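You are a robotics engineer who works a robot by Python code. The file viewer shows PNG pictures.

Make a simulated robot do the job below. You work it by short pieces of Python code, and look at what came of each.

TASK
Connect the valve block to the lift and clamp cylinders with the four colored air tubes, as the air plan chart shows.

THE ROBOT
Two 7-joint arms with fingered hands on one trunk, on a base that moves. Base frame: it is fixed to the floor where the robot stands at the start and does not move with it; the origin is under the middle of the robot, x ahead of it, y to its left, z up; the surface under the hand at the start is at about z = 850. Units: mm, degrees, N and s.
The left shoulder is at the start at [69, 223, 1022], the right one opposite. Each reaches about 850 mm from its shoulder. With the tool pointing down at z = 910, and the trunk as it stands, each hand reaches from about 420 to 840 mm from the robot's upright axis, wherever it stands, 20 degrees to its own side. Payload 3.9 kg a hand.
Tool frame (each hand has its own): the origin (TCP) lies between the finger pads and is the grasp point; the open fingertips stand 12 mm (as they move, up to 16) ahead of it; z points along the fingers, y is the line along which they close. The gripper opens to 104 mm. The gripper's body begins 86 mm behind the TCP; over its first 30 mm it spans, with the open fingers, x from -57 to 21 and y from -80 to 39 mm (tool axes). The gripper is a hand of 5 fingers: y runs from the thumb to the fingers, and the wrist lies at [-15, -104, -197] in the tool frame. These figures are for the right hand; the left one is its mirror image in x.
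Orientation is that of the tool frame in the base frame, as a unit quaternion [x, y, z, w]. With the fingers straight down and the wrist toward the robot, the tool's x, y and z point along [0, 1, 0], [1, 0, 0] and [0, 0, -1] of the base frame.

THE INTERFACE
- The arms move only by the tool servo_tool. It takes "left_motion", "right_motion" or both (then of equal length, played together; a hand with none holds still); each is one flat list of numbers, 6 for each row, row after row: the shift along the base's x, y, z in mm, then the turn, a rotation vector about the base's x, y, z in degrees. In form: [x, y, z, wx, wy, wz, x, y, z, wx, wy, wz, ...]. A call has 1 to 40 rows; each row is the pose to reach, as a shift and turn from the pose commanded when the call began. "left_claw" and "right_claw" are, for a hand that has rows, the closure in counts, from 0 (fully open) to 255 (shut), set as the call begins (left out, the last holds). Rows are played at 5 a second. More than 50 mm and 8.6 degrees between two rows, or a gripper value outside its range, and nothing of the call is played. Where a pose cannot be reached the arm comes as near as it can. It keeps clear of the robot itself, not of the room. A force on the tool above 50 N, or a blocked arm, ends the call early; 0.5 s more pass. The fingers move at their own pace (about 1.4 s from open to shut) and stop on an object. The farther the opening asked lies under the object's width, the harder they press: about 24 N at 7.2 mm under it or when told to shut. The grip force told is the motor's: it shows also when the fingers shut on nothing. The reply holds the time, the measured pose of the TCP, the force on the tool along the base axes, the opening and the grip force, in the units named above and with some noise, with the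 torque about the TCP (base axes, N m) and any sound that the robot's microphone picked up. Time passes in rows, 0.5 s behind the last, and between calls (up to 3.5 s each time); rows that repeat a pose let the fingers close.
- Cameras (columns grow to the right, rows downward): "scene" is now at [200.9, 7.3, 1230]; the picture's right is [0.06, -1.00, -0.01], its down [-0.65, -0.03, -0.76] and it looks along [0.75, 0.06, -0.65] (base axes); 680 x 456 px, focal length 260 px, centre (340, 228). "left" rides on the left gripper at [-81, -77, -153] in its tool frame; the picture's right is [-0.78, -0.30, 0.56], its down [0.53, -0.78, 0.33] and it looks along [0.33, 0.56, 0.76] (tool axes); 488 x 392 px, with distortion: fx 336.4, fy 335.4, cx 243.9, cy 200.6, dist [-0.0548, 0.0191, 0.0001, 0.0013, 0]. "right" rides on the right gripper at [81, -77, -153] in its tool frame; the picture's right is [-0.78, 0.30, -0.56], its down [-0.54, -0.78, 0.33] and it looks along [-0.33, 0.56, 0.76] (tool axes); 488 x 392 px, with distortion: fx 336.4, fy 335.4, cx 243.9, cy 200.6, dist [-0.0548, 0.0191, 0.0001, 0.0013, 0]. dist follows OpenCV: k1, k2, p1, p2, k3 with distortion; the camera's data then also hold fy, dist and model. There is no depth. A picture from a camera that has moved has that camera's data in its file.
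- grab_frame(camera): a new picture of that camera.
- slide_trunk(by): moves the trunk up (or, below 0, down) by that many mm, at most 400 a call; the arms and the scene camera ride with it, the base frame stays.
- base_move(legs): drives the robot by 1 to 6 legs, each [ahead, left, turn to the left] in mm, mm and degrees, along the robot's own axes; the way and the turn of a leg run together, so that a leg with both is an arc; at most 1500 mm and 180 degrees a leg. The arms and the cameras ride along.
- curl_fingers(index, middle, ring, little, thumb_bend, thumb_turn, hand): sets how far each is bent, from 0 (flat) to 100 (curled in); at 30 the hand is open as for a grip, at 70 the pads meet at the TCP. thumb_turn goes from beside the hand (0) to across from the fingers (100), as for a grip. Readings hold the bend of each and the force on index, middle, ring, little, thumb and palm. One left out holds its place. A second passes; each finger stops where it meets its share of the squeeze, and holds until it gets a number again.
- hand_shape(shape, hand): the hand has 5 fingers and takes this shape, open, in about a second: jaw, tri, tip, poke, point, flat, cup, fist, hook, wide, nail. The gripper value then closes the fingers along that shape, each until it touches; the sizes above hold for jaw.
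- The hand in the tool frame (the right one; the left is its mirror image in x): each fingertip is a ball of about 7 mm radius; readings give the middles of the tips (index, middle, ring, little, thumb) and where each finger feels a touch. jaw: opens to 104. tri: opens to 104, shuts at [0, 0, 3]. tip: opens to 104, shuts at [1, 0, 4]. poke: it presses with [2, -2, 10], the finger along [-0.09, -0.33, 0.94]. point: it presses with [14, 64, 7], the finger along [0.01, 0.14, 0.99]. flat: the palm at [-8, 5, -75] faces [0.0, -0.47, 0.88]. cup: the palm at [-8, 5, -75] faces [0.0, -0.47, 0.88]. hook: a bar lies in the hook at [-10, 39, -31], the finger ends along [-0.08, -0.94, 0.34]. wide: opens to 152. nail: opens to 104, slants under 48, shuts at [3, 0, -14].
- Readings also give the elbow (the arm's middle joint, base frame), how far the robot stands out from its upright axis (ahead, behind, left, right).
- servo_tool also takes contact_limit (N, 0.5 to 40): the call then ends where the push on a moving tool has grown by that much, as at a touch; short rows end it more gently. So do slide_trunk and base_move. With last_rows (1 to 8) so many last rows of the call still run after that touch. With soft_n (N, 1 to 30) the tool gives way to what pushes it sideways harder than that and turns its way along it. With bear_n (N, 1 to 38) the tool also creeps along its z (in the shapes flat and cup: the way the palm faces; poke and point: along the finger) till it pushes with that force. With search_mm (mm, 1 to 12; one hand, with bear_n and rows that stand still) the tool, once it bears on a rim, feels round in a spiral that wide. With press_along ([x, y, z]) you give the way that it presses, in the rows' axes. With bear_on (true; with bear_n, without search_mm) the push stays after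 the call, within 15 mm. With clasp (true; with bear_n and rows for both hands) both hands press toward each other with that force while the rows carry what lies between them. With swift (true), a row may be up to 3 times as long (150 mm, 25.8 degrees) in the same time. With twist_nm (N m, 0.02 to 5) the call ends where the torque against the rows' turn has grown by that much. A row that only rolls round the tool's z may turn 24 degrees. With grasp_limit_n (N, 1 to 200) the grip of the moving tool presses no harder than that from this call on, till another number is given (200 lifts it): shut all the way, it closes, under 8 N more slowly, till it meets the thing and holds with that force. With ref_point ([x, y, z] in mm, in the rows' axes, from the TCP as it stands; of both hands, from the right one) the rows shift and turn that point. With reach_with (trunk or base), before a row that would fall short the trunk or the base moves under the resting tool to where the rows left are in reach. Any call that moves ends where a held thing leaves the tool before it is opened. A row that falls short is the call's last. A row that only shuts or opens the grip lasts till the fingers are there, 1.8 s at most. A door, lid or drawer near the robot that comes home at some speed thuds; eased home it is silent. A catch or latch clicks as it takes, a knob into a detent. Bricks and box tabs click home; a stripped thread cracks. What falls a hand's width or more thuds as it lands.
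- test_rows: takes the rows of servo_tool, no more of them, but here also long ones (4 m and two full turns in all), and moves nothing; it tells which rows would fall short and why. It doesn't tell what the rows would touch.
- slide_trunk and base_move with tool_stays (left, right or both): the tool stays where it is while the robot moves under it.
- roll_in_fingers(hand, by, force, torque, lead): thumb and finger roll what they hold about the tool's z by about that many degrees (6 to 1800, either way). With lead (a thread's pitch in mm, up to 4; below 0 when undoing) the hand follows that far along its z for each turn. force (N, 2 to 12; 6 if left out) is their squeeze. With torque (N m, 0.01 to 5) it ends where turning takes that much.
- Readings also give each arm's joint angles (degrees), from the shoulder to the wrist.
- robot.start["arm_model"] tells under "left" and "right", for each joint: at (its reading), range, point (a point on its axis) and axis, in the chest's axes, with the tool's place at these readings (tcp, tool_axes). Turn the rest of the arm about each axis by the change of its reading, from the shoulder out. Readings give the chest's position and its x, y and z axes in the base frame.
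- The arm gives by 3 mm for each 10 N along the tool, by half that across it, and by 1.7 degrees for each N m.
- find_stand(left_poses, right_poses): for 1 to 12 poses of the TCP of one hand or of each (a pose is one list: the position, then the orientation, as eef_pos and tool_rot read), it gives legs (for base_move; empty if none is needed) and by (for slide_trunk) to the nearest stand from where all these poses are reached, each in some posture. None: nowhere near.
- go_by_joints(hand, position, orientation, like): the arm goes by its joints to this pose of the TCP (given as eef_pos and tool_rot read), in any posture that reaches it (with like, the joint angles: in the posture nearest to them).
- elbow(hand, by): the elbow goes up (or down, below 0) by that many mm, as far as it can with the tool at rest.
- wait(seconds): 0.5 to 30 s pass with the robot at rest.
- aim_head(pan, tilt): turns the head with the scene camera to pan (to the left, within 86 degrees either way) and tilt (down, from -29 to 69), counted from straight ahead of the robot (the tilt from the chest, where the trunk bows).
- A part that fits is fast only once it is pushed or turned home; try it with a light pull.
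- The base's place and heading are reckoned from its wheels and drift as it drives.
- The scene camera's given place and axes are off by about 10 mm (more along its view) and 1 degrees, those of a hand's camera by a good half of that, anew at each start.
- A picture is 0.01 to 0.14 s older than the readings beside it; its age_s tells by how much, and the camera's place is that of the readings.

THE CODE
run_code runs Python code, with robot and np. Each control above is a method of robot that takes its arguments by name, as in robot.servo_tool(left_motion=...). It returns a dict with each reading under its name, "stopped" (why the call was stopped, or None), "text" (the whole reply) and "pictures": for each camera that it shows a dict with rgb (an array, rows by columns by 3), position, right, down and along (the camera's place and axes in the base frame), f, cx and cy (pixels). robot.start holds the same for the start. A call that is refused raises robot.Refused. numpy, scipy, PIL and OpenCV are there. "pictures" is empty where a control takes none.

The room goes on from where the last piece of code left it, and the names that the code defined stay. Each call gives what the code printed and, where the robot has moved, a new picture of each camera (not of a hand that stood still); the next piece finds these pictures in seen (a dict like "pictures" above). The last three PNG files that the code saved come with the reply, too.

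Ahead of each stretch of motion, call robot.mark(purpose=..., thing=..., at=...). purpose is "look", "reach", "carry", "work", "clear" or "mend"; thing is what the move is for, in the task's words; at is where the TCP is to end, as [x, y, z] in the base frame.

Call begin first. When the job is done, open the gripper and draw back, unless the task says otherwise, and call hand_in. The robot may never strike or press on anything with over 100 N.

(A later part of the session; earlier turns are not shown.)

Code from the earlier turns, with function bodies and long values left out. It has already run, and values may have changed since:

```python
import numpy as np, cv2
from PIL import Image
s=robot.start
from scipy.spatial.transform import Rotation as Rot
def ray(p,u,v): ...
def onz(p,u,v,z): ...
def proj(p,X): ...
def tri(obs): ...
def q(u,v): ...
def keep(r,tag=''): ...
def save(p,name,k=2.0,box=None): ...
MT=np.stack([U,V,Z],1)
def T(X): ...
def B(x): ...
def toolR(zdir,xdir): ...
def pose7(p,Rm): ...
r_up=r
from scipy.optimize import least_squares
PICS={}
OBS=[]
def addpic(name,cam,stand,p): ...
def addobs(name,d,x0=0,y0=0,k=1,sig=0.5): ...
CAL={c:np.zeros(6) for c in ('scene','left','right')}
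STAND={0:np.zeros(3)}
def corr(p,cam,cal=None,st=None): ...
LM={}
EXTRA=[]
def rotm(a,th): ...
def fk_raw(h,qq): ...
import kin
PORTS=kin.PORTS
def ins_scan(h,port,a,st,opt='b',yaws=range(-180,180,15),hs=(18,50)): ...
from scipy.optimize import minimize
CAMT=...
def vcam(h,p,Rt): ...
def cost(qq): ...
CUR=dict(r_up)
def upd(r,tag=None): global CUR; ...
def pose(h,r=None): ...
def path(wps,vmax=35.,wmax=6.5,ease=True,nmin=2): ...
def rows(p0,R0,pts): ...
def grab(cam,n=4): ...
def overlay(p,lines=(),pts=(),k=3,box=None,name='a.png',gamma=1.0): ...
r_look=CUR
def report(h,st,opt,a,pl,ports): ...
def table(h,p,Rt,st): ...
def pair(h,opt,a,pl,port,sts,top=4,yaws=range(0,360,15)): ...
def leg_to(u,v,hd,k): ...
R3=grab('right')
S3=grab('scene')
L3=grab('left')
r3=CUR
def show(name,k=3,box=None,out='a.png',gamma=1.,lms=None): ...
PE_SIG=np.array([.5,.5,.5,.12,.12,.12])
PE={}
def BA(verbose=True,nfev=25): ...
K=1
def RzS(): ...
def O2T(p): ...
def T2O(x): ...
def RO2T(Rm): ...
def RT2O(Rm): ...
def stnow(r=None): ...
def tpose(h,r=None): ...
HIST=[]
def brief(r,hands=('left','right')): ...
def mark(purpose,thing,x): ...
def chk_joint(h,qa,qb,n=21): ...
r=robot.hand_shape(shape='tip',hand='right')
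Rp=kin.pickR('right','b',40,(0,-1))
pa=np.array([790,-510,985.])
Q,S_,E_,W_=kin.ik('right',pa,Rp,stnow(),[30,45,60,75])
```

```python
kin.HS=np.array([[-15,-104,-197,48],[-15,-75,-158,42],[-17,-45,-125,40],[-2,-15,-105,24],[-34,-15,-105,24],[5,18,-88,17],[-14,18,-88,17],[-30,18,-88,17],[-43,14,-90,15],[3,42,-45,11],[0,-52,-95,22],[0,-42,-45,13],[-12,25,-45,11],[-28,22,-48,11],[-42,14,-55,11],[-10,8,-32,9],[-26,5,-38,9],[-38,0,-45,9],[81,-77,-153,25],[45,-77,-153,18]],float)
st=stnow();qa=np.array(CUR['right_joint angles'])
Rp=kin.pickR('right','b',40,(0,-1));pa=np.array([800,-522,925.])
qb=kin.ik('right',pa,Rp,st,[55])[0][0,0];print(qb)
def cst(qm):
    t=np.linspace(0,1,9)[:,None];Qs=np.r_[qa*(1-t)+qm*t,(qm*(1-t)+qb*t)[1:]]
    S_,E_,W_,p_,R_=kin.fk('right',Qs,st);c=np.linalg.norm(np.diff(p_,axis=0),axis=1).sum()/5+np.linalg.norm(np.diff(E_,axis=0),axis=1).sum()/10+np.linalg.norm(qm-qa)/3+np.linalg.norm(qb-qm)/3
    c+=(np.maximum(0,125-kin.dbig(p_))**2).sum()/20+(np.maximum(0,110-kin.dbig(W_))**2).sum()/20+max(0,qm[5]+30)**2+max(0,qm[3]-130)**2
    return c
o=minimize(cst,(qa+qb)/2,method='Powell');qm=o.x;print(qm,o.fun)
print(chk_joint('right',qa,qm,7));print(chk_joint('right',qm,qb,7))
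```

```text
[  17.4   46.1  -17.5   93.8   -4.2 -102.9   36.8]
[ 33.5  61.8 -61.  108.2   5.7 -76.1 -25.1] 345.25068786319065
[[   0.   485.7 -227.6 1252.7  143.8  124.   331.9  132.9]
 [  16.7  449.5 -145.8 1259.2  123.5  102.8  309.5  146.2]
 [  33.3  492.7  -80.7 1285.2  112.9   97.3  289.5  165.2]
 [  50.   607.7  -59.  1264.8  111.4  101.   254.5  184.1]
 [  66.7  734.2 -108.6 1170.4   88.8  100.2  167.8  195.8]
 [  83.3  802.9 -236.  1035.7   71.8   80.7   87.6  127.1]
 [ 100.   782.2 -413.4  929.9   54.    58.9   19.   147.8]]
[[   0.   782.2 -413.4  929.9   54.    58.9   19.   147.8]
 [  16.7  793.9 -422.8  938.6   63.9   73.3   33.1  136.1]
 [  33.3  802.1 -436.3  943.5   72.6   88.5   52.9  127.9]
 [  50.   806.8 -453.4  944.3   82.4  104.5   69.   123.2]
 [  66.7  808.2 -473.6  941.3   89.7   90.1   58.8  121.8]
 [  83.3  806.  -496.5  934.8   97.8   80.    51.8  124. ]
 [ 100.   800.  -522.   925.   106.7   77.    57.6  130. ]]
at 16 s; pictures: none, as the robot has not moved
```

```python
def bulge(P):
    a,b=P[0],P[-1];t=np.clip((P-a)@(b-a)/((b-a)@(b-a)),0,1);return np.linalg.norm(P-a-t[:,None]*(b-a),axis=1).max()
def cst2(qm):
    t=np.linspace(0,1,9)[:,None];S_,E_,W_,p_,R_=kin.fk('right',qa*(1-t)+qm*t,st)
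    return cst(qm)+max(0,bulge(p_)-150)**2/10+max(0,1080-p_[-1,2])**2/10+max(0,1150-W_[-1,2])**2/10
o=minimize(cst2,(qa+qb)/2,method='Powell');o=minimize(cst2,o.x);qm=o.x;print(qm,o.fun)
c_=chk_joint('right',qa,qm,7);print(c_,bulge(c_[:,1:4]))
def follow(h,pts,q0,st=None,w=(1,1,1,1,1,1,1)):
    """least-change IK along pts (table frame); returns joint rows and clearances"""
    st=st or stnow();qq=np.array(q0,float);out=[];w=np.array(w,float)
    for p,Rm in pts:
        S_,E_,W_,_,_=kin.fk(h,qq,st);sw0=kin.swivel(h,S_,E_,W_,st);sws=sw0+np.linspace(-15,15,61);o=kin.ik(h,p,Rm,st,sws)
        if o is None: out.append([np.nan]*11);continue
        Q,S_,E_,W_=o;d=(((Q-qq)*w)**2).sum(-1)+(np.maximum(0,np.maximum(kin.LO+3-Q,Q-kin.HI+3))**2).sum(-1)*100;i,j=np.unravel_index(d.argmin(),d.shape);qq=Q[i,j]
        out.append([*qq,sws[i],kin.armclear(S_,E_[i:i+1],W_)[0],*kin.handclear(h,p,Rm)])
    return np.array(out)
_,_,_,pm,Rm_=kin.fk('right',qm,st)
pts=path([(pm,Rm_),(pa,Rp)]);print(follow('right',pts,qm))
```

```text
[ 53.7  41.5 -54.3 130.7   4.4 -29.9   1.4] 382.0368814846224
[[   0.   485.7 -227.6 1252.7  143.8  124.   331.9  132.9]
 [  16.7  405.3 -174.1 1273.4  125.9  123.   338.4  177.2]
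 [  33.3  362.2 -135.5 1325.8  110.   144.1  365.   244.4]
 [  50.   367.8 -105.9 1373.1   95.8  158.7  359.2  282.8]
 [  66.7  407.   -83.4 1382.6   84.5  126.   325.4  276.7]
 [  83.3  450.3  -73.6 1343.    60.    57.9  277.4  227.3]
 [ 100.   472.6  -85.9 1266.1   34.2   71.1  284.7  147.6]] 151.09744101079468
[[  51.1   41.9  -52.8  132.4    2.5  -32.7    2.4   61.4   26.9   70.2  281.9]
 [  46.6   42.7  -50.5  135.4   -1.2  -37.9    4.4   59.9   16.7   69.1  277.2]
 [  41.7   43.4  -48.2  138.4   -5.1  -43.8    6.6   58.4   10.5   67.5  272.1]
 [  37.4   44.1  -46.4  140.8   -8.9  -49.4    8.9   57.4    4.6   64.8  267.1]
 [  33.3   44.5  -44.8  142.7  -12.2  -54.7   10.7   56.4    2.6   58.4  262.2]
 [  29.4   44.8  -43.1  144.   -15.1  -59.8   12.4   55.4    4.1   46.8  253.4]
 [  26.3   45.2  -42.   144.9  -17.7  -64.7   14.4   54.9    7.6   36.   238.4]
 [  23.5   45.5  -40.6  145.3  -19.8  -69.4   16.1   54.4    7.5   26.3  224.1]
 [  20.8   45.7  -39.1  145.3  -21.3  -73.8   17.8   53.9    6.3   19.1  210.7]
 [  18.4   45.7  -37.3  144.8  -22.2  -77.8   19.3   53.4    4.3   16.3  198.9]
 [  16.6   46.   -35.7  143.9  -22.6  -81.8   21.1   53.4    1.4    9.5  188.9]
 [  15.    46.2  -33.9  142.5  -22.5  -85.3   22.9   53.4   -2.7    0.7  180.9]
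 [  13.5   46.4  -31.8  140.8  -21.8  -88.6   24.5   53.4   -8.   -14.2  174.5]
 [  12.3   46.4  -29.5  138.5  -20.8  -91.5   26.    53.4  -18.1  -32.3  170.1]
 [  11.3   46.4  -27.2  135.9  -19.4  -94.    27.4   53.4  -26.9  -19.5  160. ]
 [  10.6   46.3  -24.9  132.7  -17.8  -96.3   28.7   53.4  -27.8  -15.5  144.7]
 [  10.2   46.2  -22.8  129.   -16.1  -98.2   30.    53.4  -16.7   -7.5  130.3]
 [  10.1   46.   -20.8  124.9  -14.3  -99.8   31.1   53.4    1.2   10.1  118.2]
 [  10.3   45.5  -18.6  120.1  -12.7 -101.    31.7   52.9   22.2   33.2  109.7]
 [  10.9   44.9  -16.8  114.7  -11.3 -101.9   32.2   52.4   41.    59.9  104.5]
 [  12.1   44.3  -15.4  108.7   -9.9 -102.5   32.7   51.9   62.3   88.8   88.9]
 [  13.8   43.8  -14.4  101.9   -8.7 -102.7   33.2   51.4   81.9   97.4   69. ]
 [  15.4   43.3  -13.8   96.6   -8.  -102.6   33.3   50.9   95.4   83.8   60.7]
 [  16.2   42.9  -13.4   93.8   -7.9 -102.5   33.2   50.4  101.2   77.    57.6]]
at 16 s; pictures: none, as the robot has not moved
```

```python
def seg_eval(h,qa,qb,st,n=11):
    t=np.linspace(0,1,n)[:,None];Qs=qa*(1-t)+qb*t;S_,E_,W_,p_,R_=kin.fk(h,Qs,st)
    X=np.r_[kin.HS,[[0,59,3,9],[0,-59,3,9]]];P=p_[:,None]+np.einsum('nij,kj->nki',R_,X[:,:3]*[-kin.SG[h],1,1])
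    return p_,kin.armclear(S_,E_,W_),(kin.dbig(P)-X[:,3]).min(1),(kin.dlow(P)-X[:,3]).min(1),E_
def cst3(qm):
    p1,a1,b1,l1,E1=seg_eval('right',qa,qm,st);p2,a2,b2,l2,E2=seg_eval('right',qm,qb,st)
    c=sum(np.linalg.norm(np.diff(x,axis=0),axis=1).sum() for x in (p1,p2))/5+np.linalg.norm(qm-qa)/2+np.linalg.norm(qb-qm)/2
    c+=sum((np.maximum(0,70-x)**2).sum()/10 for x in (a1,b1,a2,b2))+(np.maximum(0,100-l1)**2).sum()/10+(np.maximum(0,50-l2)**2).sum()/10
    return c+max(0,qm[5]+25)**2+max(0,qm[3]-120)**2+max(0,bulge(p1)-160)**2/10+max(0,qm[1]-75)**2
rng=np.random.default_rng(0);res=[]
for i in range(6):
    o=minimize(cst3,(qa+qb)/2+rng.normal(0,25,7),method='BFGS',options=dict(maxiter=40));res.append((o.fun,o.x))
for f,x in sorted(res,key=lambda a:a[0]): print(round(f),x)
qm=min(res,key=lambda a:a[0])[1]
c_=chk_joint('right',qa,qm,7);print(c_,bulge(c_[:,1:4]))
_,_,_,pm,Rm_=kin.fk('right',qm,st)
pts=path([(pm,Rm_),(pa,Rp)]);print(follow('right',pts,qm))
```

```text
417 [   3.2   70.6  -16.9  118.8   51.2  -26.3 -118.8]
445 [  63.9   57.8  -79.5  108.3   51.3  -24.7 -138.9]
449 [  82.4   57.2 -100.1  109.5   49.8  -24.7 -129.4]
460 [ 106.3   45.7 -138.1   94.1   32.5  -24.4 -154.7]
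482 [ 48.   39.8 -26.3 120.7  71.8 -24.7  23.1]
482 [  85.    43.4  -83.2  120.5   36.5  -24.8 -128.5]
[[   0.   485.7 -227.6 1252.7  143.8  124.   331.9  132.9]
 [  16.7  436.9 -201.8 1277.2  117.   116.3  326.1  167.3]
 [  33.3  462.6 -184.6 1330.3  111.1  128.4  327.2  212.7]
 [  50.   553.8 -177.6 1348.1  114.5  138.   268.5  235.8]
 [  66.7  660.6 -188.7 1297.4  106.3  129.4  232.2  243.4]
 [  83.3  728.3 -224.5 1187.8   98.5  107.2  194.9  201.7]
 [ 100.   724.6 -287.7 1057.8   86.7   88.5   99.4  205.4]] 156.66052676287183
[[  -0.4   68.   -13.2  119.4   47.   -27.  -115.5   78.1   81.5   83.3   97.2]
 [  -5.2   62.5   -7.5  120.4   40.2  -28.9 -111.    72.6   72.2   74.1   93.2]
 [  -8.6   55.6   -2.9  121.3   33.6  -31.1 -107.4   65.6   62.4   64.3   88.8]
 [ -10.5   48.7    0.3  122.    27.6  -32.9 -104.6   58.6   53.    54.9   84.6]
 [ -11.5   41.9    2.7  122.5   22.1  -34.3 -102.1   51.6   43.9   45.8   80.8]
 [ -12.    35.3    4.7  122.7   16.8  -35.3  -99.9   44.6   35.    36.9   77.2]
 [ -11.9   28.6    6.7  122.7   12.1  -36.   -98.5   37.1   26.5   28.5   73.9]
 [ -11.4   22.     8.6  122.5    7.6  -36.4  -97.1   29.6   18.    20.6   71.1]
 [ -10.6   15.7   10.5  122.1    3.1  -36.4  -95.6   22.1    7.1   13.6   68.8]
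 [  -9.5    9.6   12.6  121.5   -1.2  -36.2  -94.1   14.6   -3.6    7.9   67. ]
 [  -7.9    3.6   14.9  120.8   -5.3  -35.7  -92.6    7.1  -14.1    3.8   65.6]
 [  -6.1   -1.8   17.2  119.9   -9.8  -35.1  -90.4    0.1  -23.4    2.    64.7]
 [  -3.8   -7.    20.   118.9  -14.1  -34.3  -88.2   -6.9  -30.5    2.5   64. ]
 [  -0.9  -12.    23.3  117.7  -18.3  -33.4  -86.   -13.9  -39.7    4.6   60.4]
 [   2.3  -16.5   26.8  116.5  -22.7  -32.6  -83.3  -20.4  -52.3    8.2   59. ]
 [   5.7  -20.    30.2  115.2  -27.9  -32.   -79.1  -25.8  -61.2   13.4   54.8]
 [   7.5  -20.2   30.8  113.7  -35.7  -33.7  -69.1  -26.8  -64.1   20.1   48. ]
 [   9.6  -20.3   31.7  112.2  -42.2  -35.9  -60.4  -27.8  -70.5   28.3   43.2]
 [  12.   -20.2   32.9  110.6  -47.5  -38.5  -52.9  -28.8  -73.6   37.9   40.6]
 [  14.5  -20.1   34.4  108.9  -51.7  -41.4  -46.5  -29.8  -62.9   48.8   41.3]
 [  17.4  -20.    36.5  107.1  -55.1  -44.   -41.3  -31.3  -68.9   61.    46. ]
 [  20.7  -20.    39.2  105.2  -58.   -46.4  -36.9  -33.3  -75.3   74.3   54.4]
 [  23.9  -19.5   41.8  103.2  -60.3  -49.1  -32.7  -34.8  -61.4   88.5   52.2]
 [  27.   -18.7   44.4  101.   -62.3  -51.8  -28.9  -36.3  -68.9   98.6   46.9]
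 [  29.9  -17.4   46.8   98.8  -63.7  -54.8  -25.1  -37.3  -67.8   91.1   45.8]
 [  32.7  -15.8   49.2   96.4  -64.8  -57.8  -21.5  -38.3  -63.4   84.    50. ]
 [  34.6  -14.4   50.7   94.7  -65.4  -60.   -19.   -38.8  -71.5   79.3   54.9]
 [  35.6  -13.8   51.7   93.8  -65.7  -61.   -17.9  -39.3  -70.5   77.    57.6]]
at 16 s; pictures: none, as the robot has not moved
```

```python
print(chk_joint('right',qm,qb,9))
def goj(h,qq,show_=True):
    _,_,_,p_,R_=kin.fk(h,qq,stnow())
    r=robot.go_by_joints(hand=h,position=[float(a) for a in T2O(p_)],orientation=[float(a) for a in Rot.from_matrix(RT2O(R_)).as_quat()],like=[float(a) for a in qq])
    brief(r,[h]);return r
c_=chk_joint('right',qm,qb,21)
assert c_[:,4].min()>50 and c_[:,5].min()>50 and c_[:,6].min()>40
mark('reach','green air tube',[804,-530,860])
r=goj('right',qm)
c_=chk_joint('right',r['right_joint angles'],qb,21)
if r['stopped'] is None and c_[:,4].min()>50 and c_[:,5].min()>50 and c_[:,6].min()>40:
    r=goj('right',qb)
```

```text
[[   0.   724.6 -287.7 1057.8   86.7   88.5   99.4  205.4]
 [  12.5  758.8 -315.8 1023.5   95.8   97.7   72.7  171.2]
 [  25.   786.9 -350.4  994.4  102.2  106.9   54.7  143.1]
 [  37.5  806.6 -388.2  971.1  107.5  115.9   55.2  123.4]
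 [  50.   817.3 -425.3  953.4  111.6  115.1   70.5  112.7]
 [  62.5  819.9 -458.5  940.6  112.8   96.    85.6  110.1]
 [  75.   816.4 -485.9  932.   113.4   86.3   86.6  113.6]
 [  87.5  809.1 -506.8  926.8  110.1   79.2   69.1  120.9]
 [ 100.   800.  -522.   925.   106.7   77.    57.6  130. ]]
t 20.2 stopped: None | trunk [-392.0, 0.0] chest [ 122.4 -434.2 1277. ]
right T [ 725.5 -287.5 1058.9] F(t) [0.2 0.2 0.9] Tq [0.0, 0.02, -0.03] w 98.6 gf 0.1 ff [0.1, 0.1, 0.0, 0.0, 0.0, 0.0] 
    q [4.8, 73.0, -19.9, 119.3, 49.3, -24.4, -115.1] sw 84 clear 87
t 23.8 stopped: None | trunk [-392.0, 0.0] chest [ 123.1 -431.9 1278.7]
right T [ 800.6 -522.7  926.2] F(t) [-0.4  0.1 -0.3] Tq [-0.01, 0.02, -0.03] w 98.6 gf 0.1 ff [0.1, 0.1, 0.0, 0.0, 0.0, 0.1] 
    q [16.5, 44.7, -15.3, 94.2, -5.9, -103.1, 35.0] sw 53 clear 105
at 24 s; pictures: scene, right
```

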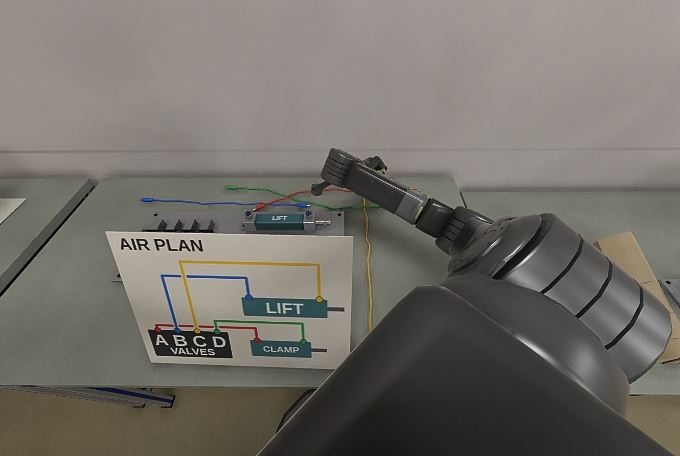

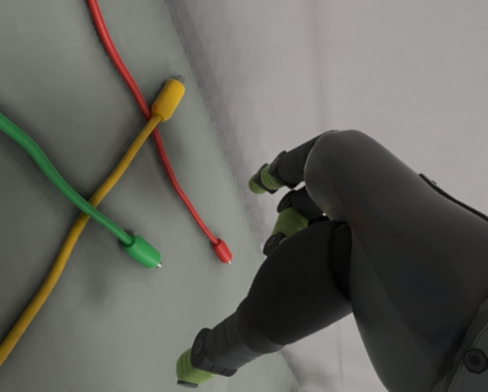

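```python
R4=grab('right',6);r4=CUR;addpic('R4','right',1,R4)
overlay(R4,k=10,box=(105,215,245,285),name='a.png',gamma=.8)
overlay(R4,k=10,box=(130,60,200,140),name='b.png',gamma=.8)
overlay(corr(R4,'right',st=STAND[1]),pts=[(LM[n],(255,0,255),n) for n in ('gR','rR','yF')]+[(T2O(O2T(CUR['right_eef_pos']))*0+B(tpose('right')[0]+tpose('right')[1]@np.array(f)),(0,255,255),'') for f in CUR['right_fingertips']],k=3,name='c.png',gamma=.8)
```

```text
at 24 s; pictures: a.png, b.png, c.png
```

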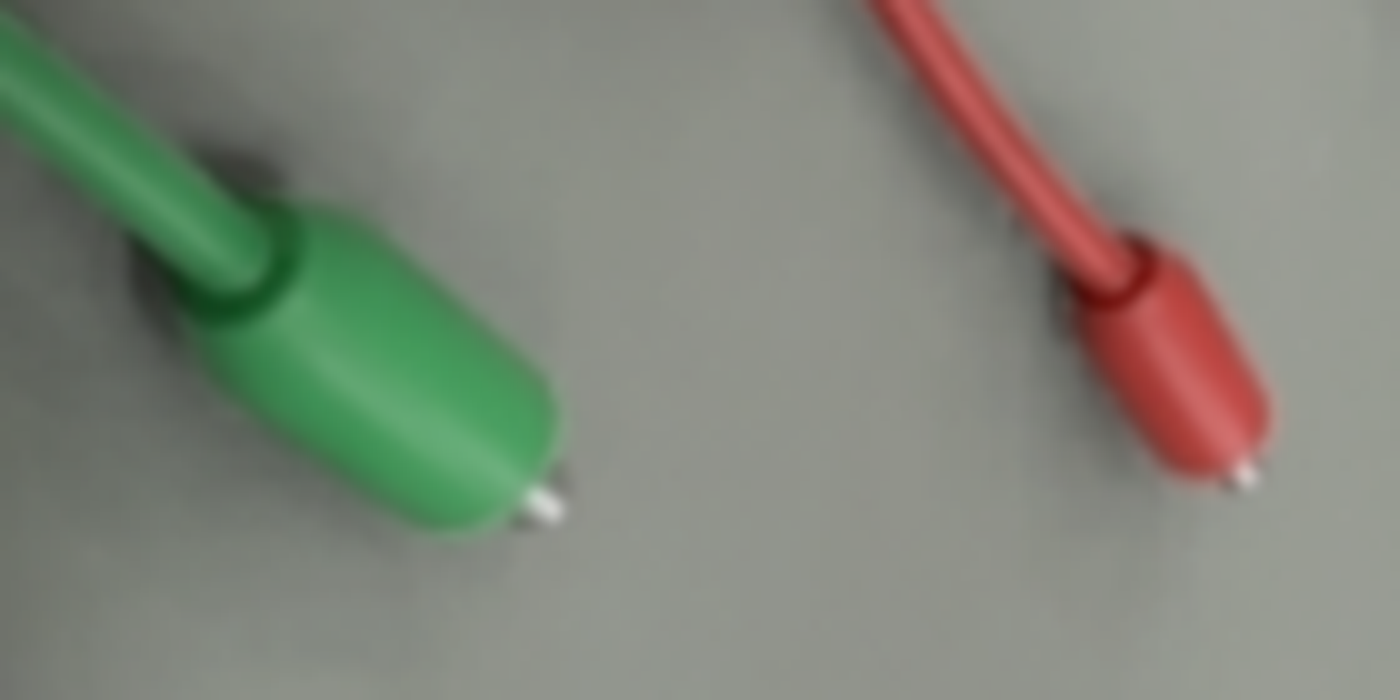

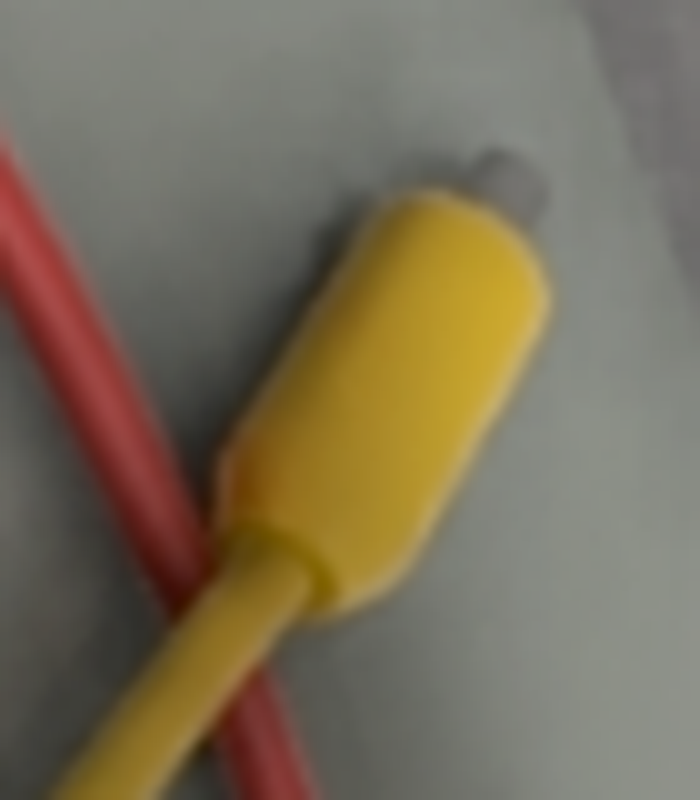

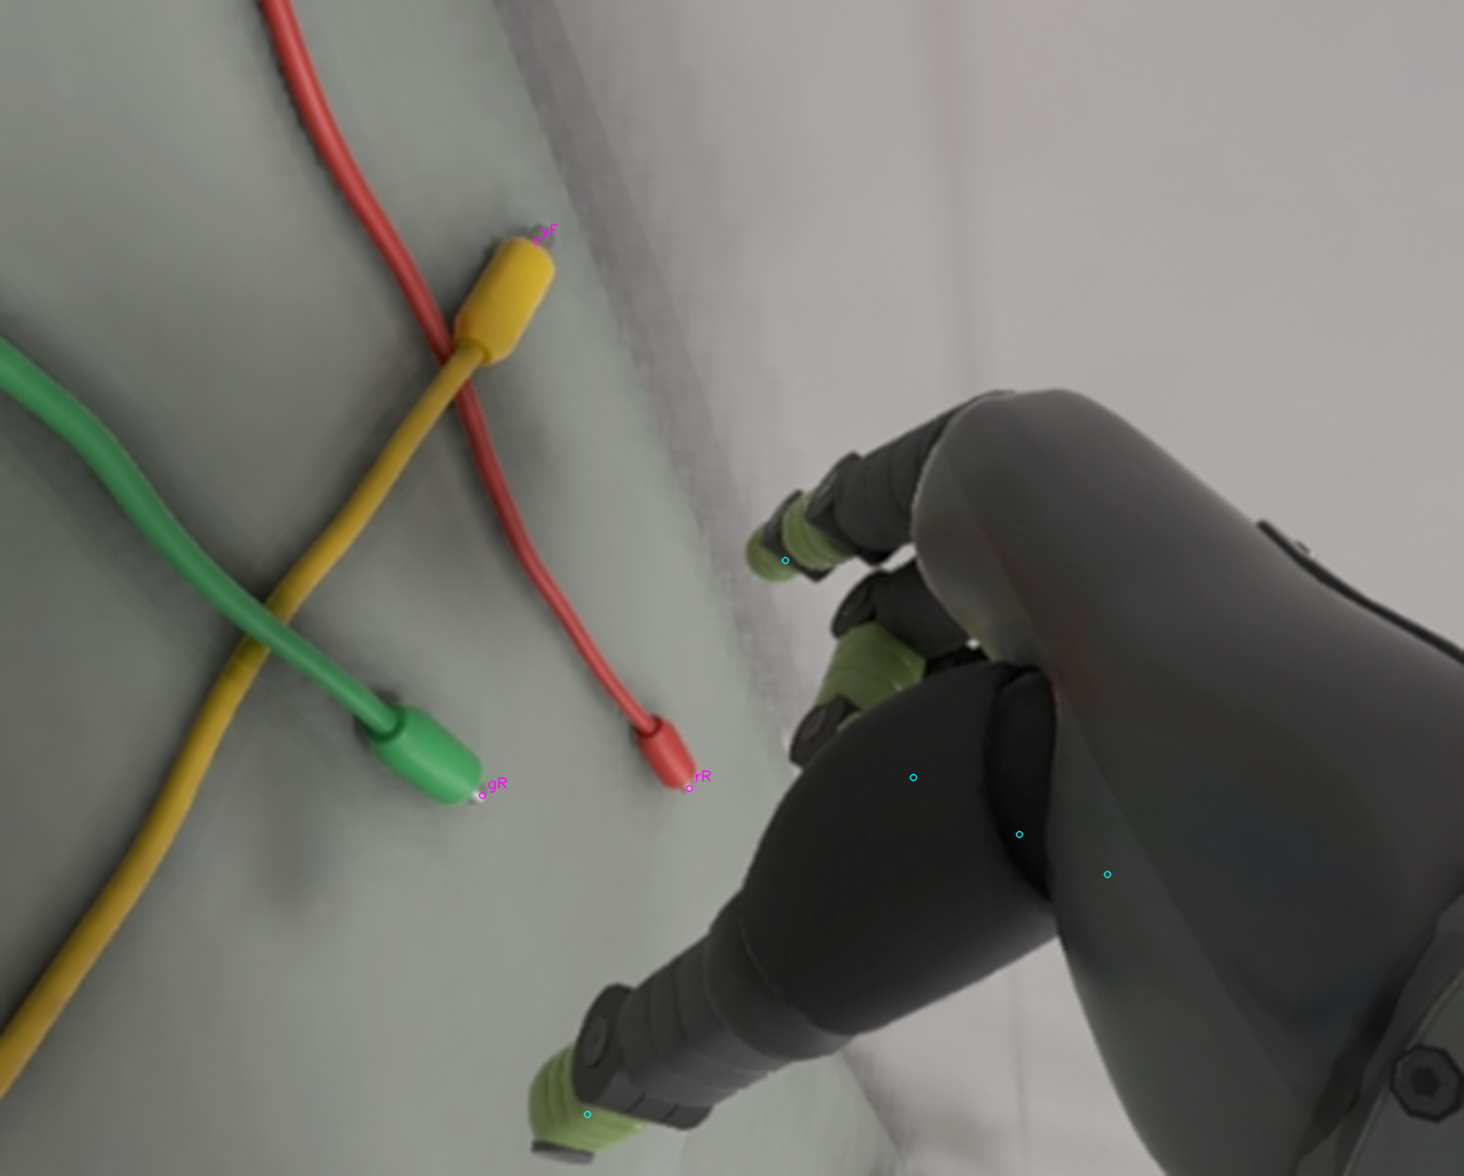

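```python
from scipy.spatial import ConvexHull
SHAPE=np.array([6.5,26.,32.,4.5])  # sleeve radius, cylinder length, total length, rear radius
STEM=14.
def camT(name_or_p,cam=None,k=None):
    """corrected camera in the table frame"""
    if isinstance(name_or_p,str):
        cam,k,p=PICS[name_or_p];pc=corr(p,cam,CAL[cam]+PE.get(name_or_p,0),STAND[k])
    else: pc=corr(name_or_p,cam,st=STAND[K if k is None else k])
    o=dict(pc)
    for a in ('position','right','down','along'): o[a]=T(pc[a])
    return o
def rings(c,d,prof,n=28):
    d=d/np.linalg.norm(d);a=np.cross(d,[.3,.5,.81]);a/=np.linalg.norm(a);b=np.cross(d,a);t=np.linspace(0,2*np.pi,n,endpoint=False)
    return np.concatenate([c+s_*d+r_*(np.cos(t)[:,None]*a+np.sin(t)[:,None]*b) for s_,r_ in prof])
def hull(pc,X):
    px=proj(pc,X);H=ConvexHull(px);return px[H.vertices],H.equations
def sleeve(c,d,sh=None):
    sh=SHAPE if sh is None else sh;return rings(c,d,[(0,sh[0]-.5),(-.5,sh[0]),(-sh[1],sh[0]),(-sh[2],sh[3])])
def chroma(rgb,col):
    f=rgb.astype(np.float32)+6;r_,g_,b_=f[...,0],f[...,1],f[...,2]
    c={'g':g_-np.maximum(r_,b_),'r':r_-np.maximum(g_,b_),'b':b_-np.maximum(r_,g_),'y':np.minimum(r_,g_)-b_}[col]
    if col=='g': c=g_-r_
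    return c
def edgepts(pc,col,c,d,reach=5,sh=None):
    """outline points of the sleeve: along the model's normals, where the colour falls to half"""
    ch=chroma(pc['rgb'],col);poly,_=hull(pc,sleeve(c,d,sh));cen=poly.mean(0);pp=np.r_[poly,poly[:1]];L_=np.r_[0,np.cumsum(np.linalg.norm(np.diff(pp,axis=0),axis=1))]
    ss=np.linspace(0,L_[-1],70,endpoint=False);f=lambda x:np.c_[np.interp(x%L_[-1],L_,pp[:,0]),np.interp(x%L_[-1],L_,pp[:,1])]
    P=f(ss);tg=f(ss+.7)-f(ss-.7);N=np.c_[tg[:,1],-tg[:,0]];N/=np.linalg.norm(N,axis=1,keepdims=True);N*=np.sign(((P-cen)*N).sum(1))[:,None]
    tt=np.arange(-reach,reach+.01,.25);G=P[:,None]+tt[None,:,None]*N[:,None]
    from scipy.ndimage import map_coordinates
    Vv=map_coordinates(ch,[G[...,1],G[...,0]],order=1,mode='nearest');out=[]
    top=np.percentile(Vv,92)
    for i in range(len(P)):
        v=Vv[i];hi=v[:len(v)//2+1].max();lo=v[len(v)//2:].min()
        if hi-lo<.35*top or lo>.45*top: continue
        m=(hi+lo)/2;j=np.where((v[:-1]>=m)&(v[1:]<m))[0]
        if len(j)==0: continue
        j=j[np.argmin(abs(tt[j]))];t_=tt[j]+.25*(v[j]-m)/(v[j]-v[j+1]);x=P[i]+t_*N[i]
        if 1<x[0]<ch.shape[1]-2 and 1<x[1]<ch.shape[0]-2: out.append(x)
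    return np.array(out).reshape(-1,2)
def sdist(pc,X,pts):
    _,eq=hull(pc,X);return (pts@eq[:,:2].T+eq[:,2]).max(1)
def dvec(az,el): az,el=np.radians([az,el]);return np.array([np.cos(el)*np.cos(az),np.cos(el)*np.sin(az),np.sin(el)])
def fitplug(pcs,col,c,d,prior=None,shape=False,reach=(6,4,3),keep=None):
    c=np.array(c,float);d=np.array(d,float);d/=np.linalg.norm(d);sh=SHAPE.copy()
    for rc in reach:
        E=[edgepts(pc,col,c,d,rc,sh) for pc in pcs]
        if keep: E=[e[keep(i,e)] if len(e) else e for i,e in enumerate(E)]
        a=np.cross(d,[.3,.5,.81]);a/=np.linalg.norm(a);b=np.cross(d,a);c0,d0=c.copy(),d.copy()
        def un(x):
            dd=d0+a*x[3]/30+b*x[4]/30;return c0+x[:3],dd/np.linalg.norm(dd),(sh+x[5:9] if shape else sh)
        def res(x):
            cc,dd,s_=un(x);X=sleeve(cc,dd,s_);o=[sdist(pc,X,e)/1.0 for pc,e in zip(pcs,E) if len(e)]
            if prior: o.append(np.atleast_1d(prior(cc,dd)))
            o.append(x*.02);return np.concatenate(o)
        sol=least_squares(res,np.zeros(9 if shape else 5),loss='soft_l1',f_scale=.5,diff_step=None,x_scale=1.);c,d,sh=un(sol.x)
    info=[(len(e),round(float(np.median(sdist(pc,sleeve(c,d,sh),e))),2),round(float(np.median(abs(sdist(pc,sleeve(c,d,sh),e)))),2)) for pc,e in zip(pcs,E) if len(e)]
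    return c,d,sh,E,info
def drawplug(pc,c,d,E=None,k=10,half=35,sh=None,extra=(),gamma=.8,cen=None):
    m=proj(pc,c-8*d if cen is None else cen)[0];x0,y0=int(m[0]-half),int(m[1]-half)
    im=np.array(Image.fromarray((255*(pc['rgb']/255.)**gamma).astype(np.uint8)).crop((x0,y0,x0+2*half,y0+2*half)).resize((int(2*half*k),int(2*half*k)),Image.BICUBIC))
    f=lambda px:np.round(((px-[x0,y0]+.5)*k-.5)*16).astype(np.int32)
    if c is not None:
        for X in (sleeve(c,d,sh),rings(c,d,[(0,3),(STEM,3)])): cv2.polylines(im,[f(hull(pc,X)[0])],True,(255,0,255),1,cv2.LINE_AA,4)
    for X,col in extra: cv2.polylines(im,[f(proj(pc,X))],True,col,1,cv2.LINE_AA,4)
    if E is not None:
        for e in E: cv2.circle(im,tuple(int(a) for a in f(e)),24,(0,255,255),-1,cv2.LINE_AA,4)
    return im
def sheet(ims,name='a.png',cols=3):
    h=max(i.shape[0] for i in ims);w=max(i.shape[1] for i in ims);n=(len(ims)+cols-1)//cols;o=np.zeros((n*h,min(cols,len(ims))*w,3),np.uint8)
    for j,i in enumerate(ims): o[j//cols*h:j//cols*h+i.shape[0],j%cols*w:j%cols*w+i.shape[1]]=i
    Image.fromarray(o).save(name)
ims=[]
for n,col,d,names in [('gR','g',(0,-1,0),['R4','R0','R1','S3','L1']),('yF','y',(1,0,0),['R4','R0','R1','S3','L1']),('rL','r',(-.4,.9,0),['R3','L0','L1','S3'])]:
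    pcs=[camT(x) for x in names];d=np.array(d,float);c0=T(LM[n])-13*d;c0[2]=855.5
    c,d,sh,E,info=fitplug(pcs,col,c0,d,shape=True);print(n,c,np.round(d,3).tolist(),sh,info,'tip',c+STEM*d,T(LM[n]))
    for pc,e in list(zip(pcs,E))[:3]: ims.append(drawplug(pc,c,d,e,k=7,sh=sh))
sheet(ims)
```

```text
gR [ 802.5 -545.1  855. ] [0.146, -0.987, -0.067] [ 6.4 23.4 49.3  1.2] [(67, -0.03, 0.3), (68, -0.14, 0.22), (68, 0.04, 0.07), (68, 0.18, 0.24), (69, 0.37, 0.47)] tip [ 804.5 -558.9  854.1] [ 805.2 -558.4  853.6]
yF [ 909.4 -478.9  852.8] [0.996, 0.089, 0.024] [ 6.5 24.8 31.   4.4] [(66, 0.1, 0.19), (67, -0.32, 0.33), (68, -0.23, 0.24), (68, -0.27, 0.42), (67, -0.17, 0.41)] tip [ 923.4 -477.6  853.2] [ 921.6 -480.3  848.4]
rL [ 782.6 -140.3  859.7] [-0.586, 0.805, 0.095] [ 6.6 13.4 55.2  2.1] [(59, 0.03, 0.37), (69, -0.2, 0.29), (69, -0.01, 0.2), (69, 0.13, 0.14)] tip [ 774.4 -129.   861. ] [ 777.2 -128.7  852.5]
at 24 s; pictures: a.png
```

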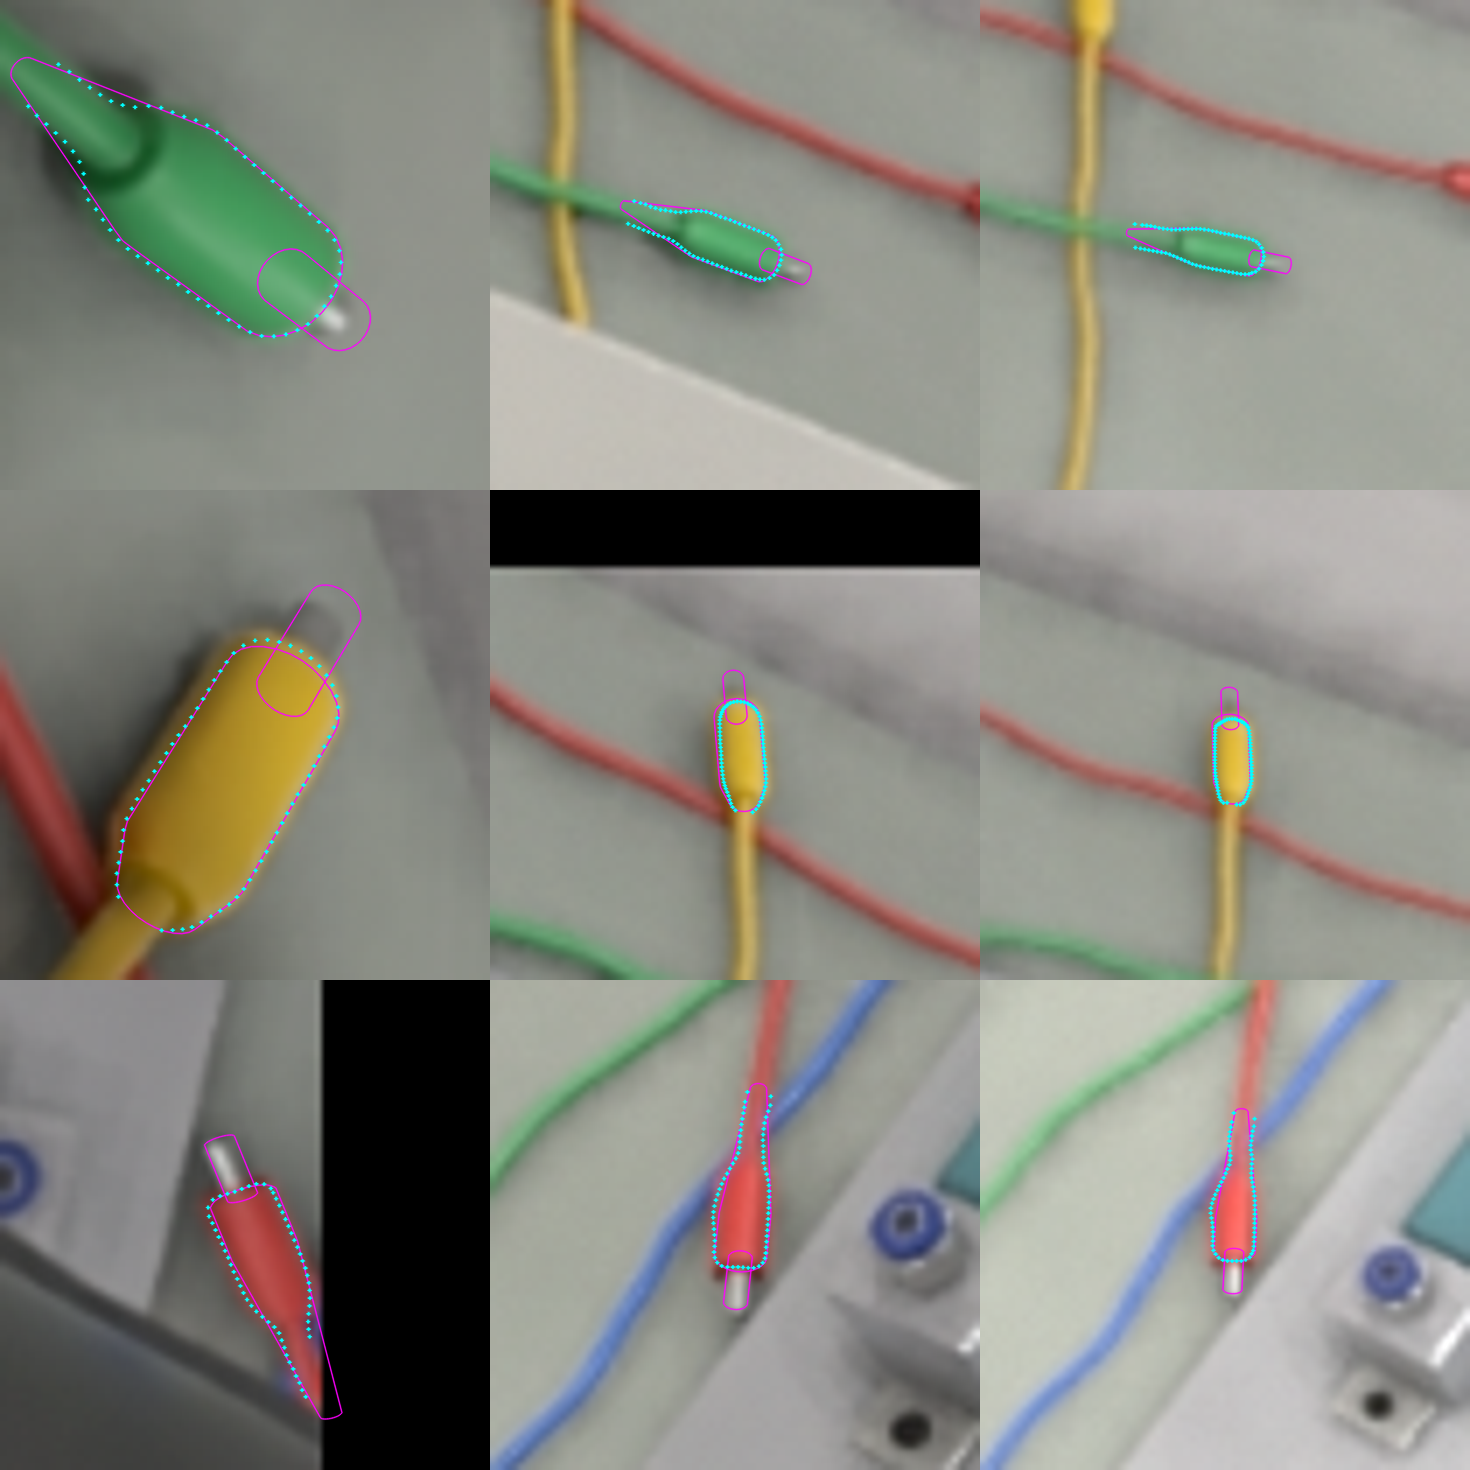

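```python
SHAPE=np.array([6.6,25.,31.5,4.5])
pcs=[camT(x) for x in ['R4','R0','R1','S3','L1']]
c,d,sh,E,info=fitplug(pcs,'g',[802.5,-545,855],[.146,-.987,0],prior=lambda c,d:[d[2]/.02]);print(c,np.round(d,3).tolist(),info)
PL={'gR':(c,d)}
def hdz(d): d=np.array([d[0],d[1],0.]);return d/np.linalg.norm(d)
def servo(h,wps,vmax=35,wmax=6.5,claw=None,hold=0,quiet=False,ease=True,nmin=2,**kw):
    """wps: table-frame (p,R) waypoints, from the measured pose"""
    p0,R0=tpose(h);pts=path([(p0,R0)]+list(wps),vmax,wmax,ease,nmin);pts+=[pts[-1]]*hold
    po,Ro=pose(h);rw=rows(po,Ro,[(T2O(p),RT2O(Rm)) for p,Rm in pts]);args={h+'_motion':rw}
    if claw is not None: args[h+'_claw']=claw
    r=robot.servo_tool(**args,**kw);brief(r,[h]);return r
def nudge(h,dps,rot=None,claw=None,**kw):
    """relative rows in the table frame, from the commanded pose"""
    Rt=RT2O(np.eye(3));rw=[]
    for i,dp in enumerate(dps):
        w=np.zeros(3) if rot is None else np.array(rot[i],float)
        rw+=[round(float(a),2) for a in list(Rt@np.array(dp,float))+list(Rt@w)]
    args={h+'_motion':rw}
    if claw is not None: args[h+'_claw']=claw
    r=robot.servo_tool(**args,**kw);brief(r,[h]);return r
A_T=40
Rp=kin.pickR('right','b',A_T,d);pinch=c-14*hdz(d);ptcp=pinch-Rp@np.array([.5,0,5.5]);print(pinch,ptcp)
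mark('reach','green air tube',ptcp)
r=servo('right',[(ptcp+[0,0,18],Rp)],vmax=14,claw=170,hold=1);print(r['right_fingertips'],r['right_bend'])
```

```text
[ 802.8 -545.4  854.7] [0.148, -0.987, -0.056] [(66, -0.08, 0.24), (67, -0.31, 0.31), (68, -0.09, 0.11), (68, -0.1, 0.29), (68, 0.1, 0.47)]
[ 800.7 -531.5  854.7] [ 800.2 -528.4  859.2]
t 25.7 stopped: None | trunk [-392.0, 0.0] chest [ 123.  -432.1 1278.8]
right T [ 800.  -527.3  876.9] F(t) [0.3 0.1 0.5] Tq [0.0, 0.03, 0.03] w 30.6 gf 0.0 ff [0.1, 0.0, 0.0, 0.0, 0.0, 0.0] 
    q [9.2, 46.3, -16.7, 93.8, -5.8, -90.9, 37.1] sw 59 clear 103
  >> right joints allow a turn about the tool's z of : [110.0, -150.0]
[[0.0, 22.0, 4.1], [-8.7, -2.8, -47.3], [-24.8, -6.7, -54.8], [-37.0, -8.6, -61.9], [0.4, -24.1, 3.5]] [58.0, 93.0, 95.0, 96.0, 58.0, 100.0]
at 26 s; pictures: scene, right
```

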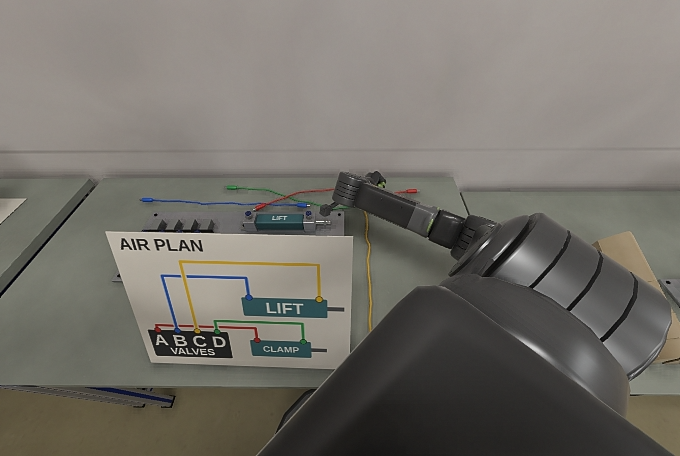

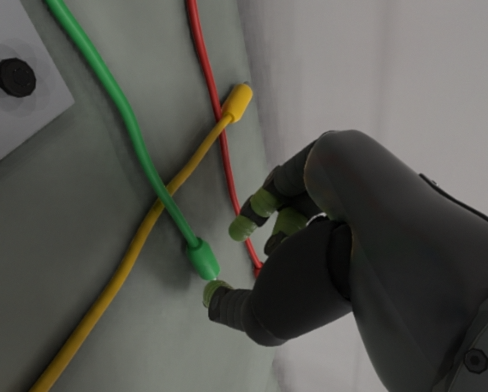

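```python
R5=grab('right',6);r5=CUR;addpic('R5','right',1,R5)
def ballc(pc,X,r_):
    d_=X-pc['position'];d_/=np.linalg.norm(d_);return rings(X,d_,[(0,r_)],40)
def tips(h,r=None):
    r=r or CUR;p,Rm=tpose(h,r);return p+np.array(r[h+'_fingertips'])@Rm.T
pc=camT('R5');c,d=PL['gR']
c2,d2,sh,E,info=fitplug([pc,camT('R4')],'g',c,d,prior=lambda c_,d_:[d_[2]/.02]);print(c2,np.round(d2,3).tolist(),info)
c3,d3,sh,E3,info=fitplug([pc],'g',c,d,prior=lambda c_,d_:[d_[2]/.02,(c_[2]-854.7)/.1]);print(c3,np.round(d3,3).tolist(),info)
tp=tips('right');print(tp)
sheet([drawplug(pc,c,d,E[0],k=11,half=60,extra=[(ballc(pc,tp[i],7),(255,255,0)) for i in (0,4)],cen=tpose('right')[0]+[0,0,-8])])
```

```text
[ 801.5 -541.9  856.5] [0.155, -0.985, -0.075] [(66, -0.2, 0.22), (66, -0.15, 0.24)]
[ 803.9 -545.6  854.7] [0.13, -0.991, -0.038] [(66, -0.05, 0.07)]
[[ 822.2 -526.6  874. ]
 [ 793.3 -504.2  918.7]
 [ 790.4 -512.3  934.7]
 [ 789.1 -517.3  948. ]
 [ 776.5 -532.8  873.8]]
at 26 s; pictures: a.png
```

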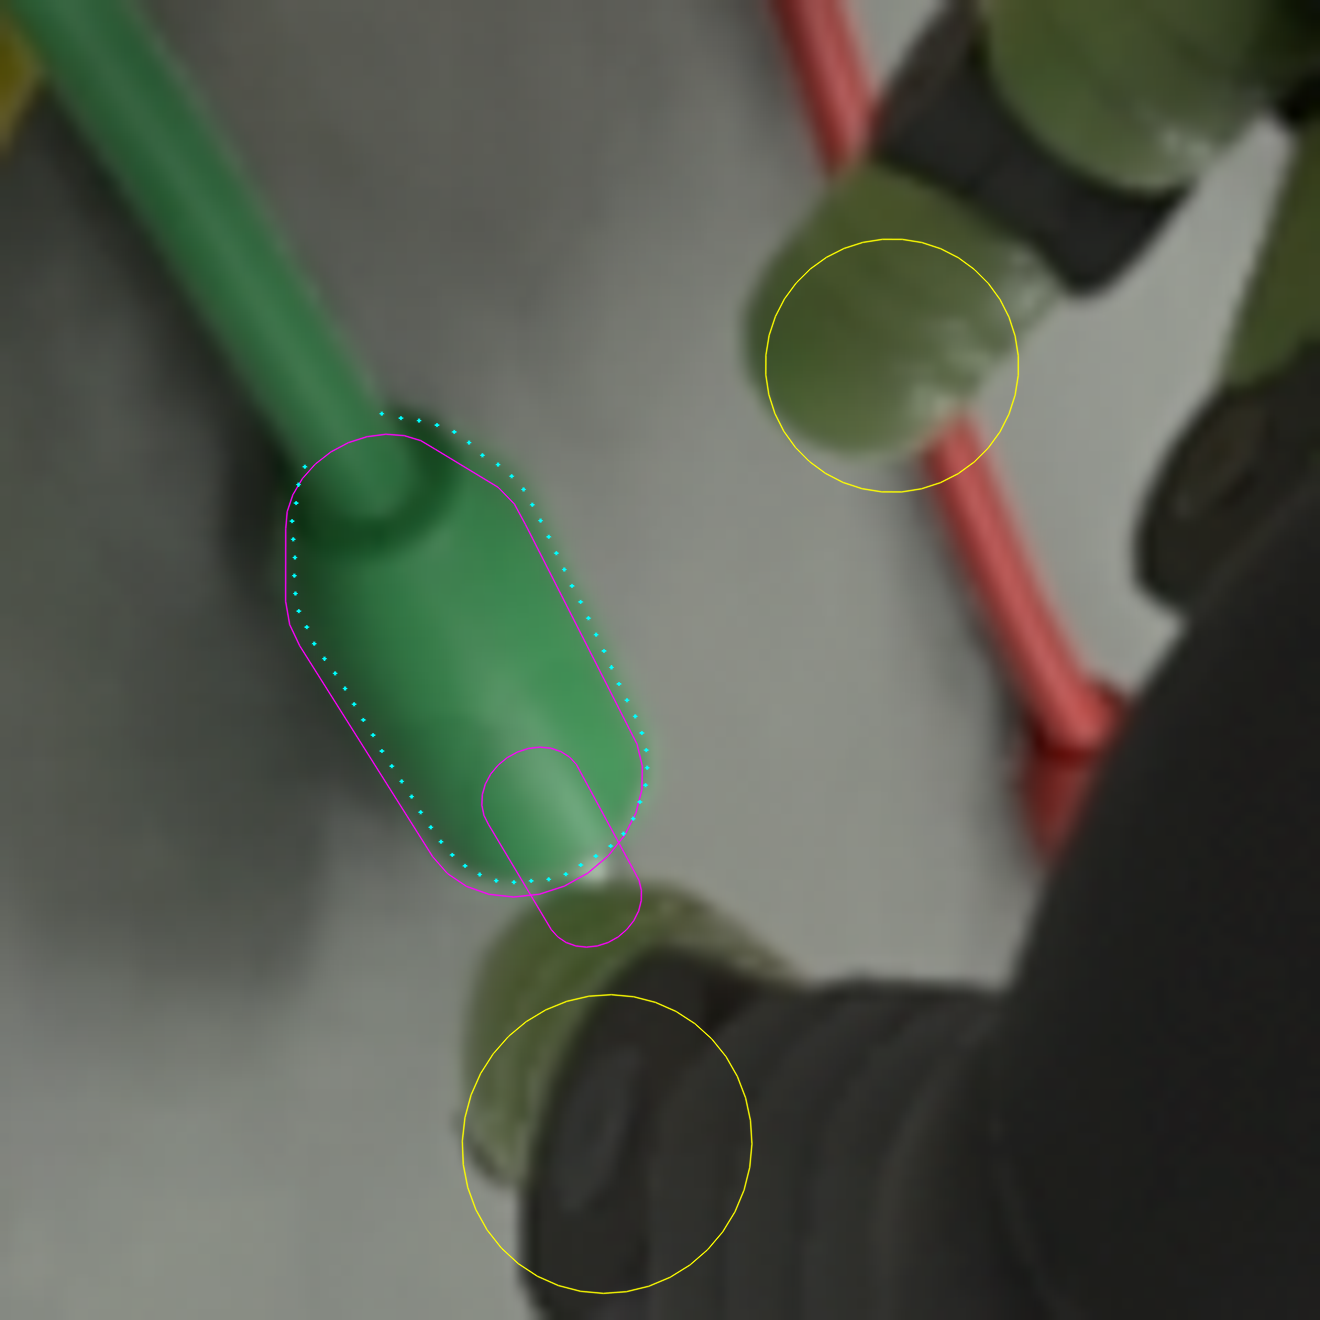

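```python
READ={'R0':s,'R1':r_up,'R2':r_look,'R3':r3,'R4':r4,'R5':r5,'L0':s,'L1':r_up,'L3':r3}
for h in ('left','right'):
    cs=[];rs=[]
    for n,rr in READ.items():
        if PICS[n][0]==h:
            p=PICS[n][2];po,Ro=pose(h,rr);cs.append(Ro.T@(p['position']-po));rs.append(Ro.T@np.stack([p['right'],p['down'],p['along']],1))
    print(h,np.array(cs));uu,_,vv=np.linalg.svd(np.mean(rs,0));CAMT[h]=(np.array([-81.*kin.SG[h],-77,-153]),uu@vv)
def toolcam(h,cal=None): return corr(vcam(h,np.zeros(3),np.eye(3)),h,cal)
f5=np.array(r5['right_fingertips'][0]);f4=np.array(r4['right_fingertips'][0])
o5=proj(camT('R5'),tips('right',r5)[0])[0]+np.array([-26,-29])/11; o4=np.array([778.5,550.5])/3-.5
TIPOBS=[('right',f5,o5),('right',f4,o4)]
print([ (proj(toolcam(h),f)[0]-o) for h,f,o in TIPOBS])
EXTRA.append(lambda lm,st,cal: np.concatenate([(proj(toolcam(h,cal[h]),f)[0]-o)/1.0 for h,f,o in TIPOBS]))
OBS[:]=[o for o in OBS if o[1] not in ('yF',)];LM.pop('yF')
addobs('R5',dict(hBR=(17.5,76.5)),sig=1.0)
addobs('R4',dict(gR=(549,508),rR=(1247,478)),105,215,10,sig=1.0)
BA();print([ (proj(toolcam(h),f)[0]-o) for h,f,o in TIPOBS])
print('; '.join(f'{n} {T(LM[n])}' for n in LM if n[0] not in 'mc'))
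c2,d2,sh,E,info=fitplug([camT(x) for x in ['R5','R4','R0','R1','S3']],'g',c,d,prior=lambda c_,d_:[d_[2]/.02]);print(c2,np.round(d2,3).tolist(),info)
```

```text
left [[ -81.6  -74.1 -152.8]
 [ -79.7  -75.9 -152.6]
 [ -82.2  -75.3 -153.7]]
right [[  81.4  -76.3 -152.2]
 [  80.8  -75.7 -151.9]
 [  78.7  -76.2 -151.2]
 [  80.8  -77.  -153.5]
 [  83.2  -75.9 -151.4]
 [  81.1  -74.4 -151.2]]
[array([ 1.4, -0. ]), array([-0.8,  1.4])]
scene [4.11, 0.53, 13.0, 0.4, -0.87, -0.18] +- [1.04, 1.03, 0.99, 0.12, 0.11, 0.11]
left [-1.68, -3.08, 1.57, 0.31, -0.06, -0.31] +- [1.41, 1.21, 1.22, 0.13, 0.11, 0.14]
right [5.95, 1.77, -4.86, 0.18, 0.21, -0.13] +- [0.58, 0.58, 0.95, 0.1, 0.11, 0.12]
stand 1 [5.68, -3.03, -0.29]
{'S0': 0.15, 'L0': 0.19, 'R0': 0.21, 'Sd': 0.14, 'S1': 0.22, 'L1': 0.27, 'R1': 0.19, 'R2': 0.2, 'R3': 0.18, 'S3': 0.14, 'L3': 0.21, 'R4': 0.19, 'R5': 0.27}
[array([ 1.1, -0.6]), array([-1. ,  0.7])]
A [644.1 124.3 903.4]; B [644.9  76.  903.4]; C [645.5  28.2 903.4]; Crear [ 590.1 -159.2  916.4]; Crod [ 591.7 -269.1  916.4]; D [646.3 -20.1 903.4]; Lrear [ 710.4 -147.8  915. ]; Lrod [ 712.8 -317.8  915. ]; bL [817.  254.8 855.3]; bR [ 798.6 -309.2  854. ]; fC [ 590.4 -132.7  860.4]; fL [ 710.7 -121.   860.4]; gL [878.   -7.8 856.6]; gR [ 804.  -556.8  855.2]; hBL [750.3 169.  858.3]; hBR [ 759.3 -402.   858.3]; hFL [539.9 166.  858.3]; rL [ 776.9 -128.5  852.5]; rR [ 867.7 -667.1  856.2]; sL [634.8 164.4 864.3]; sR [638.3 -61.  864.3]; yN [ 353.2 -480.3  857.8]
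[ 802.3 -544.7  855.8] [0.155, -0.986, -0.069] [(66, -0.13, 0.16), (66, -0.15, 0.18), (67, -0.26, 0.26), (68, -0.1, 0.1), (68, -0.08, 0.15)]
at 26 s; pictures: none, as the robot has not moved
```

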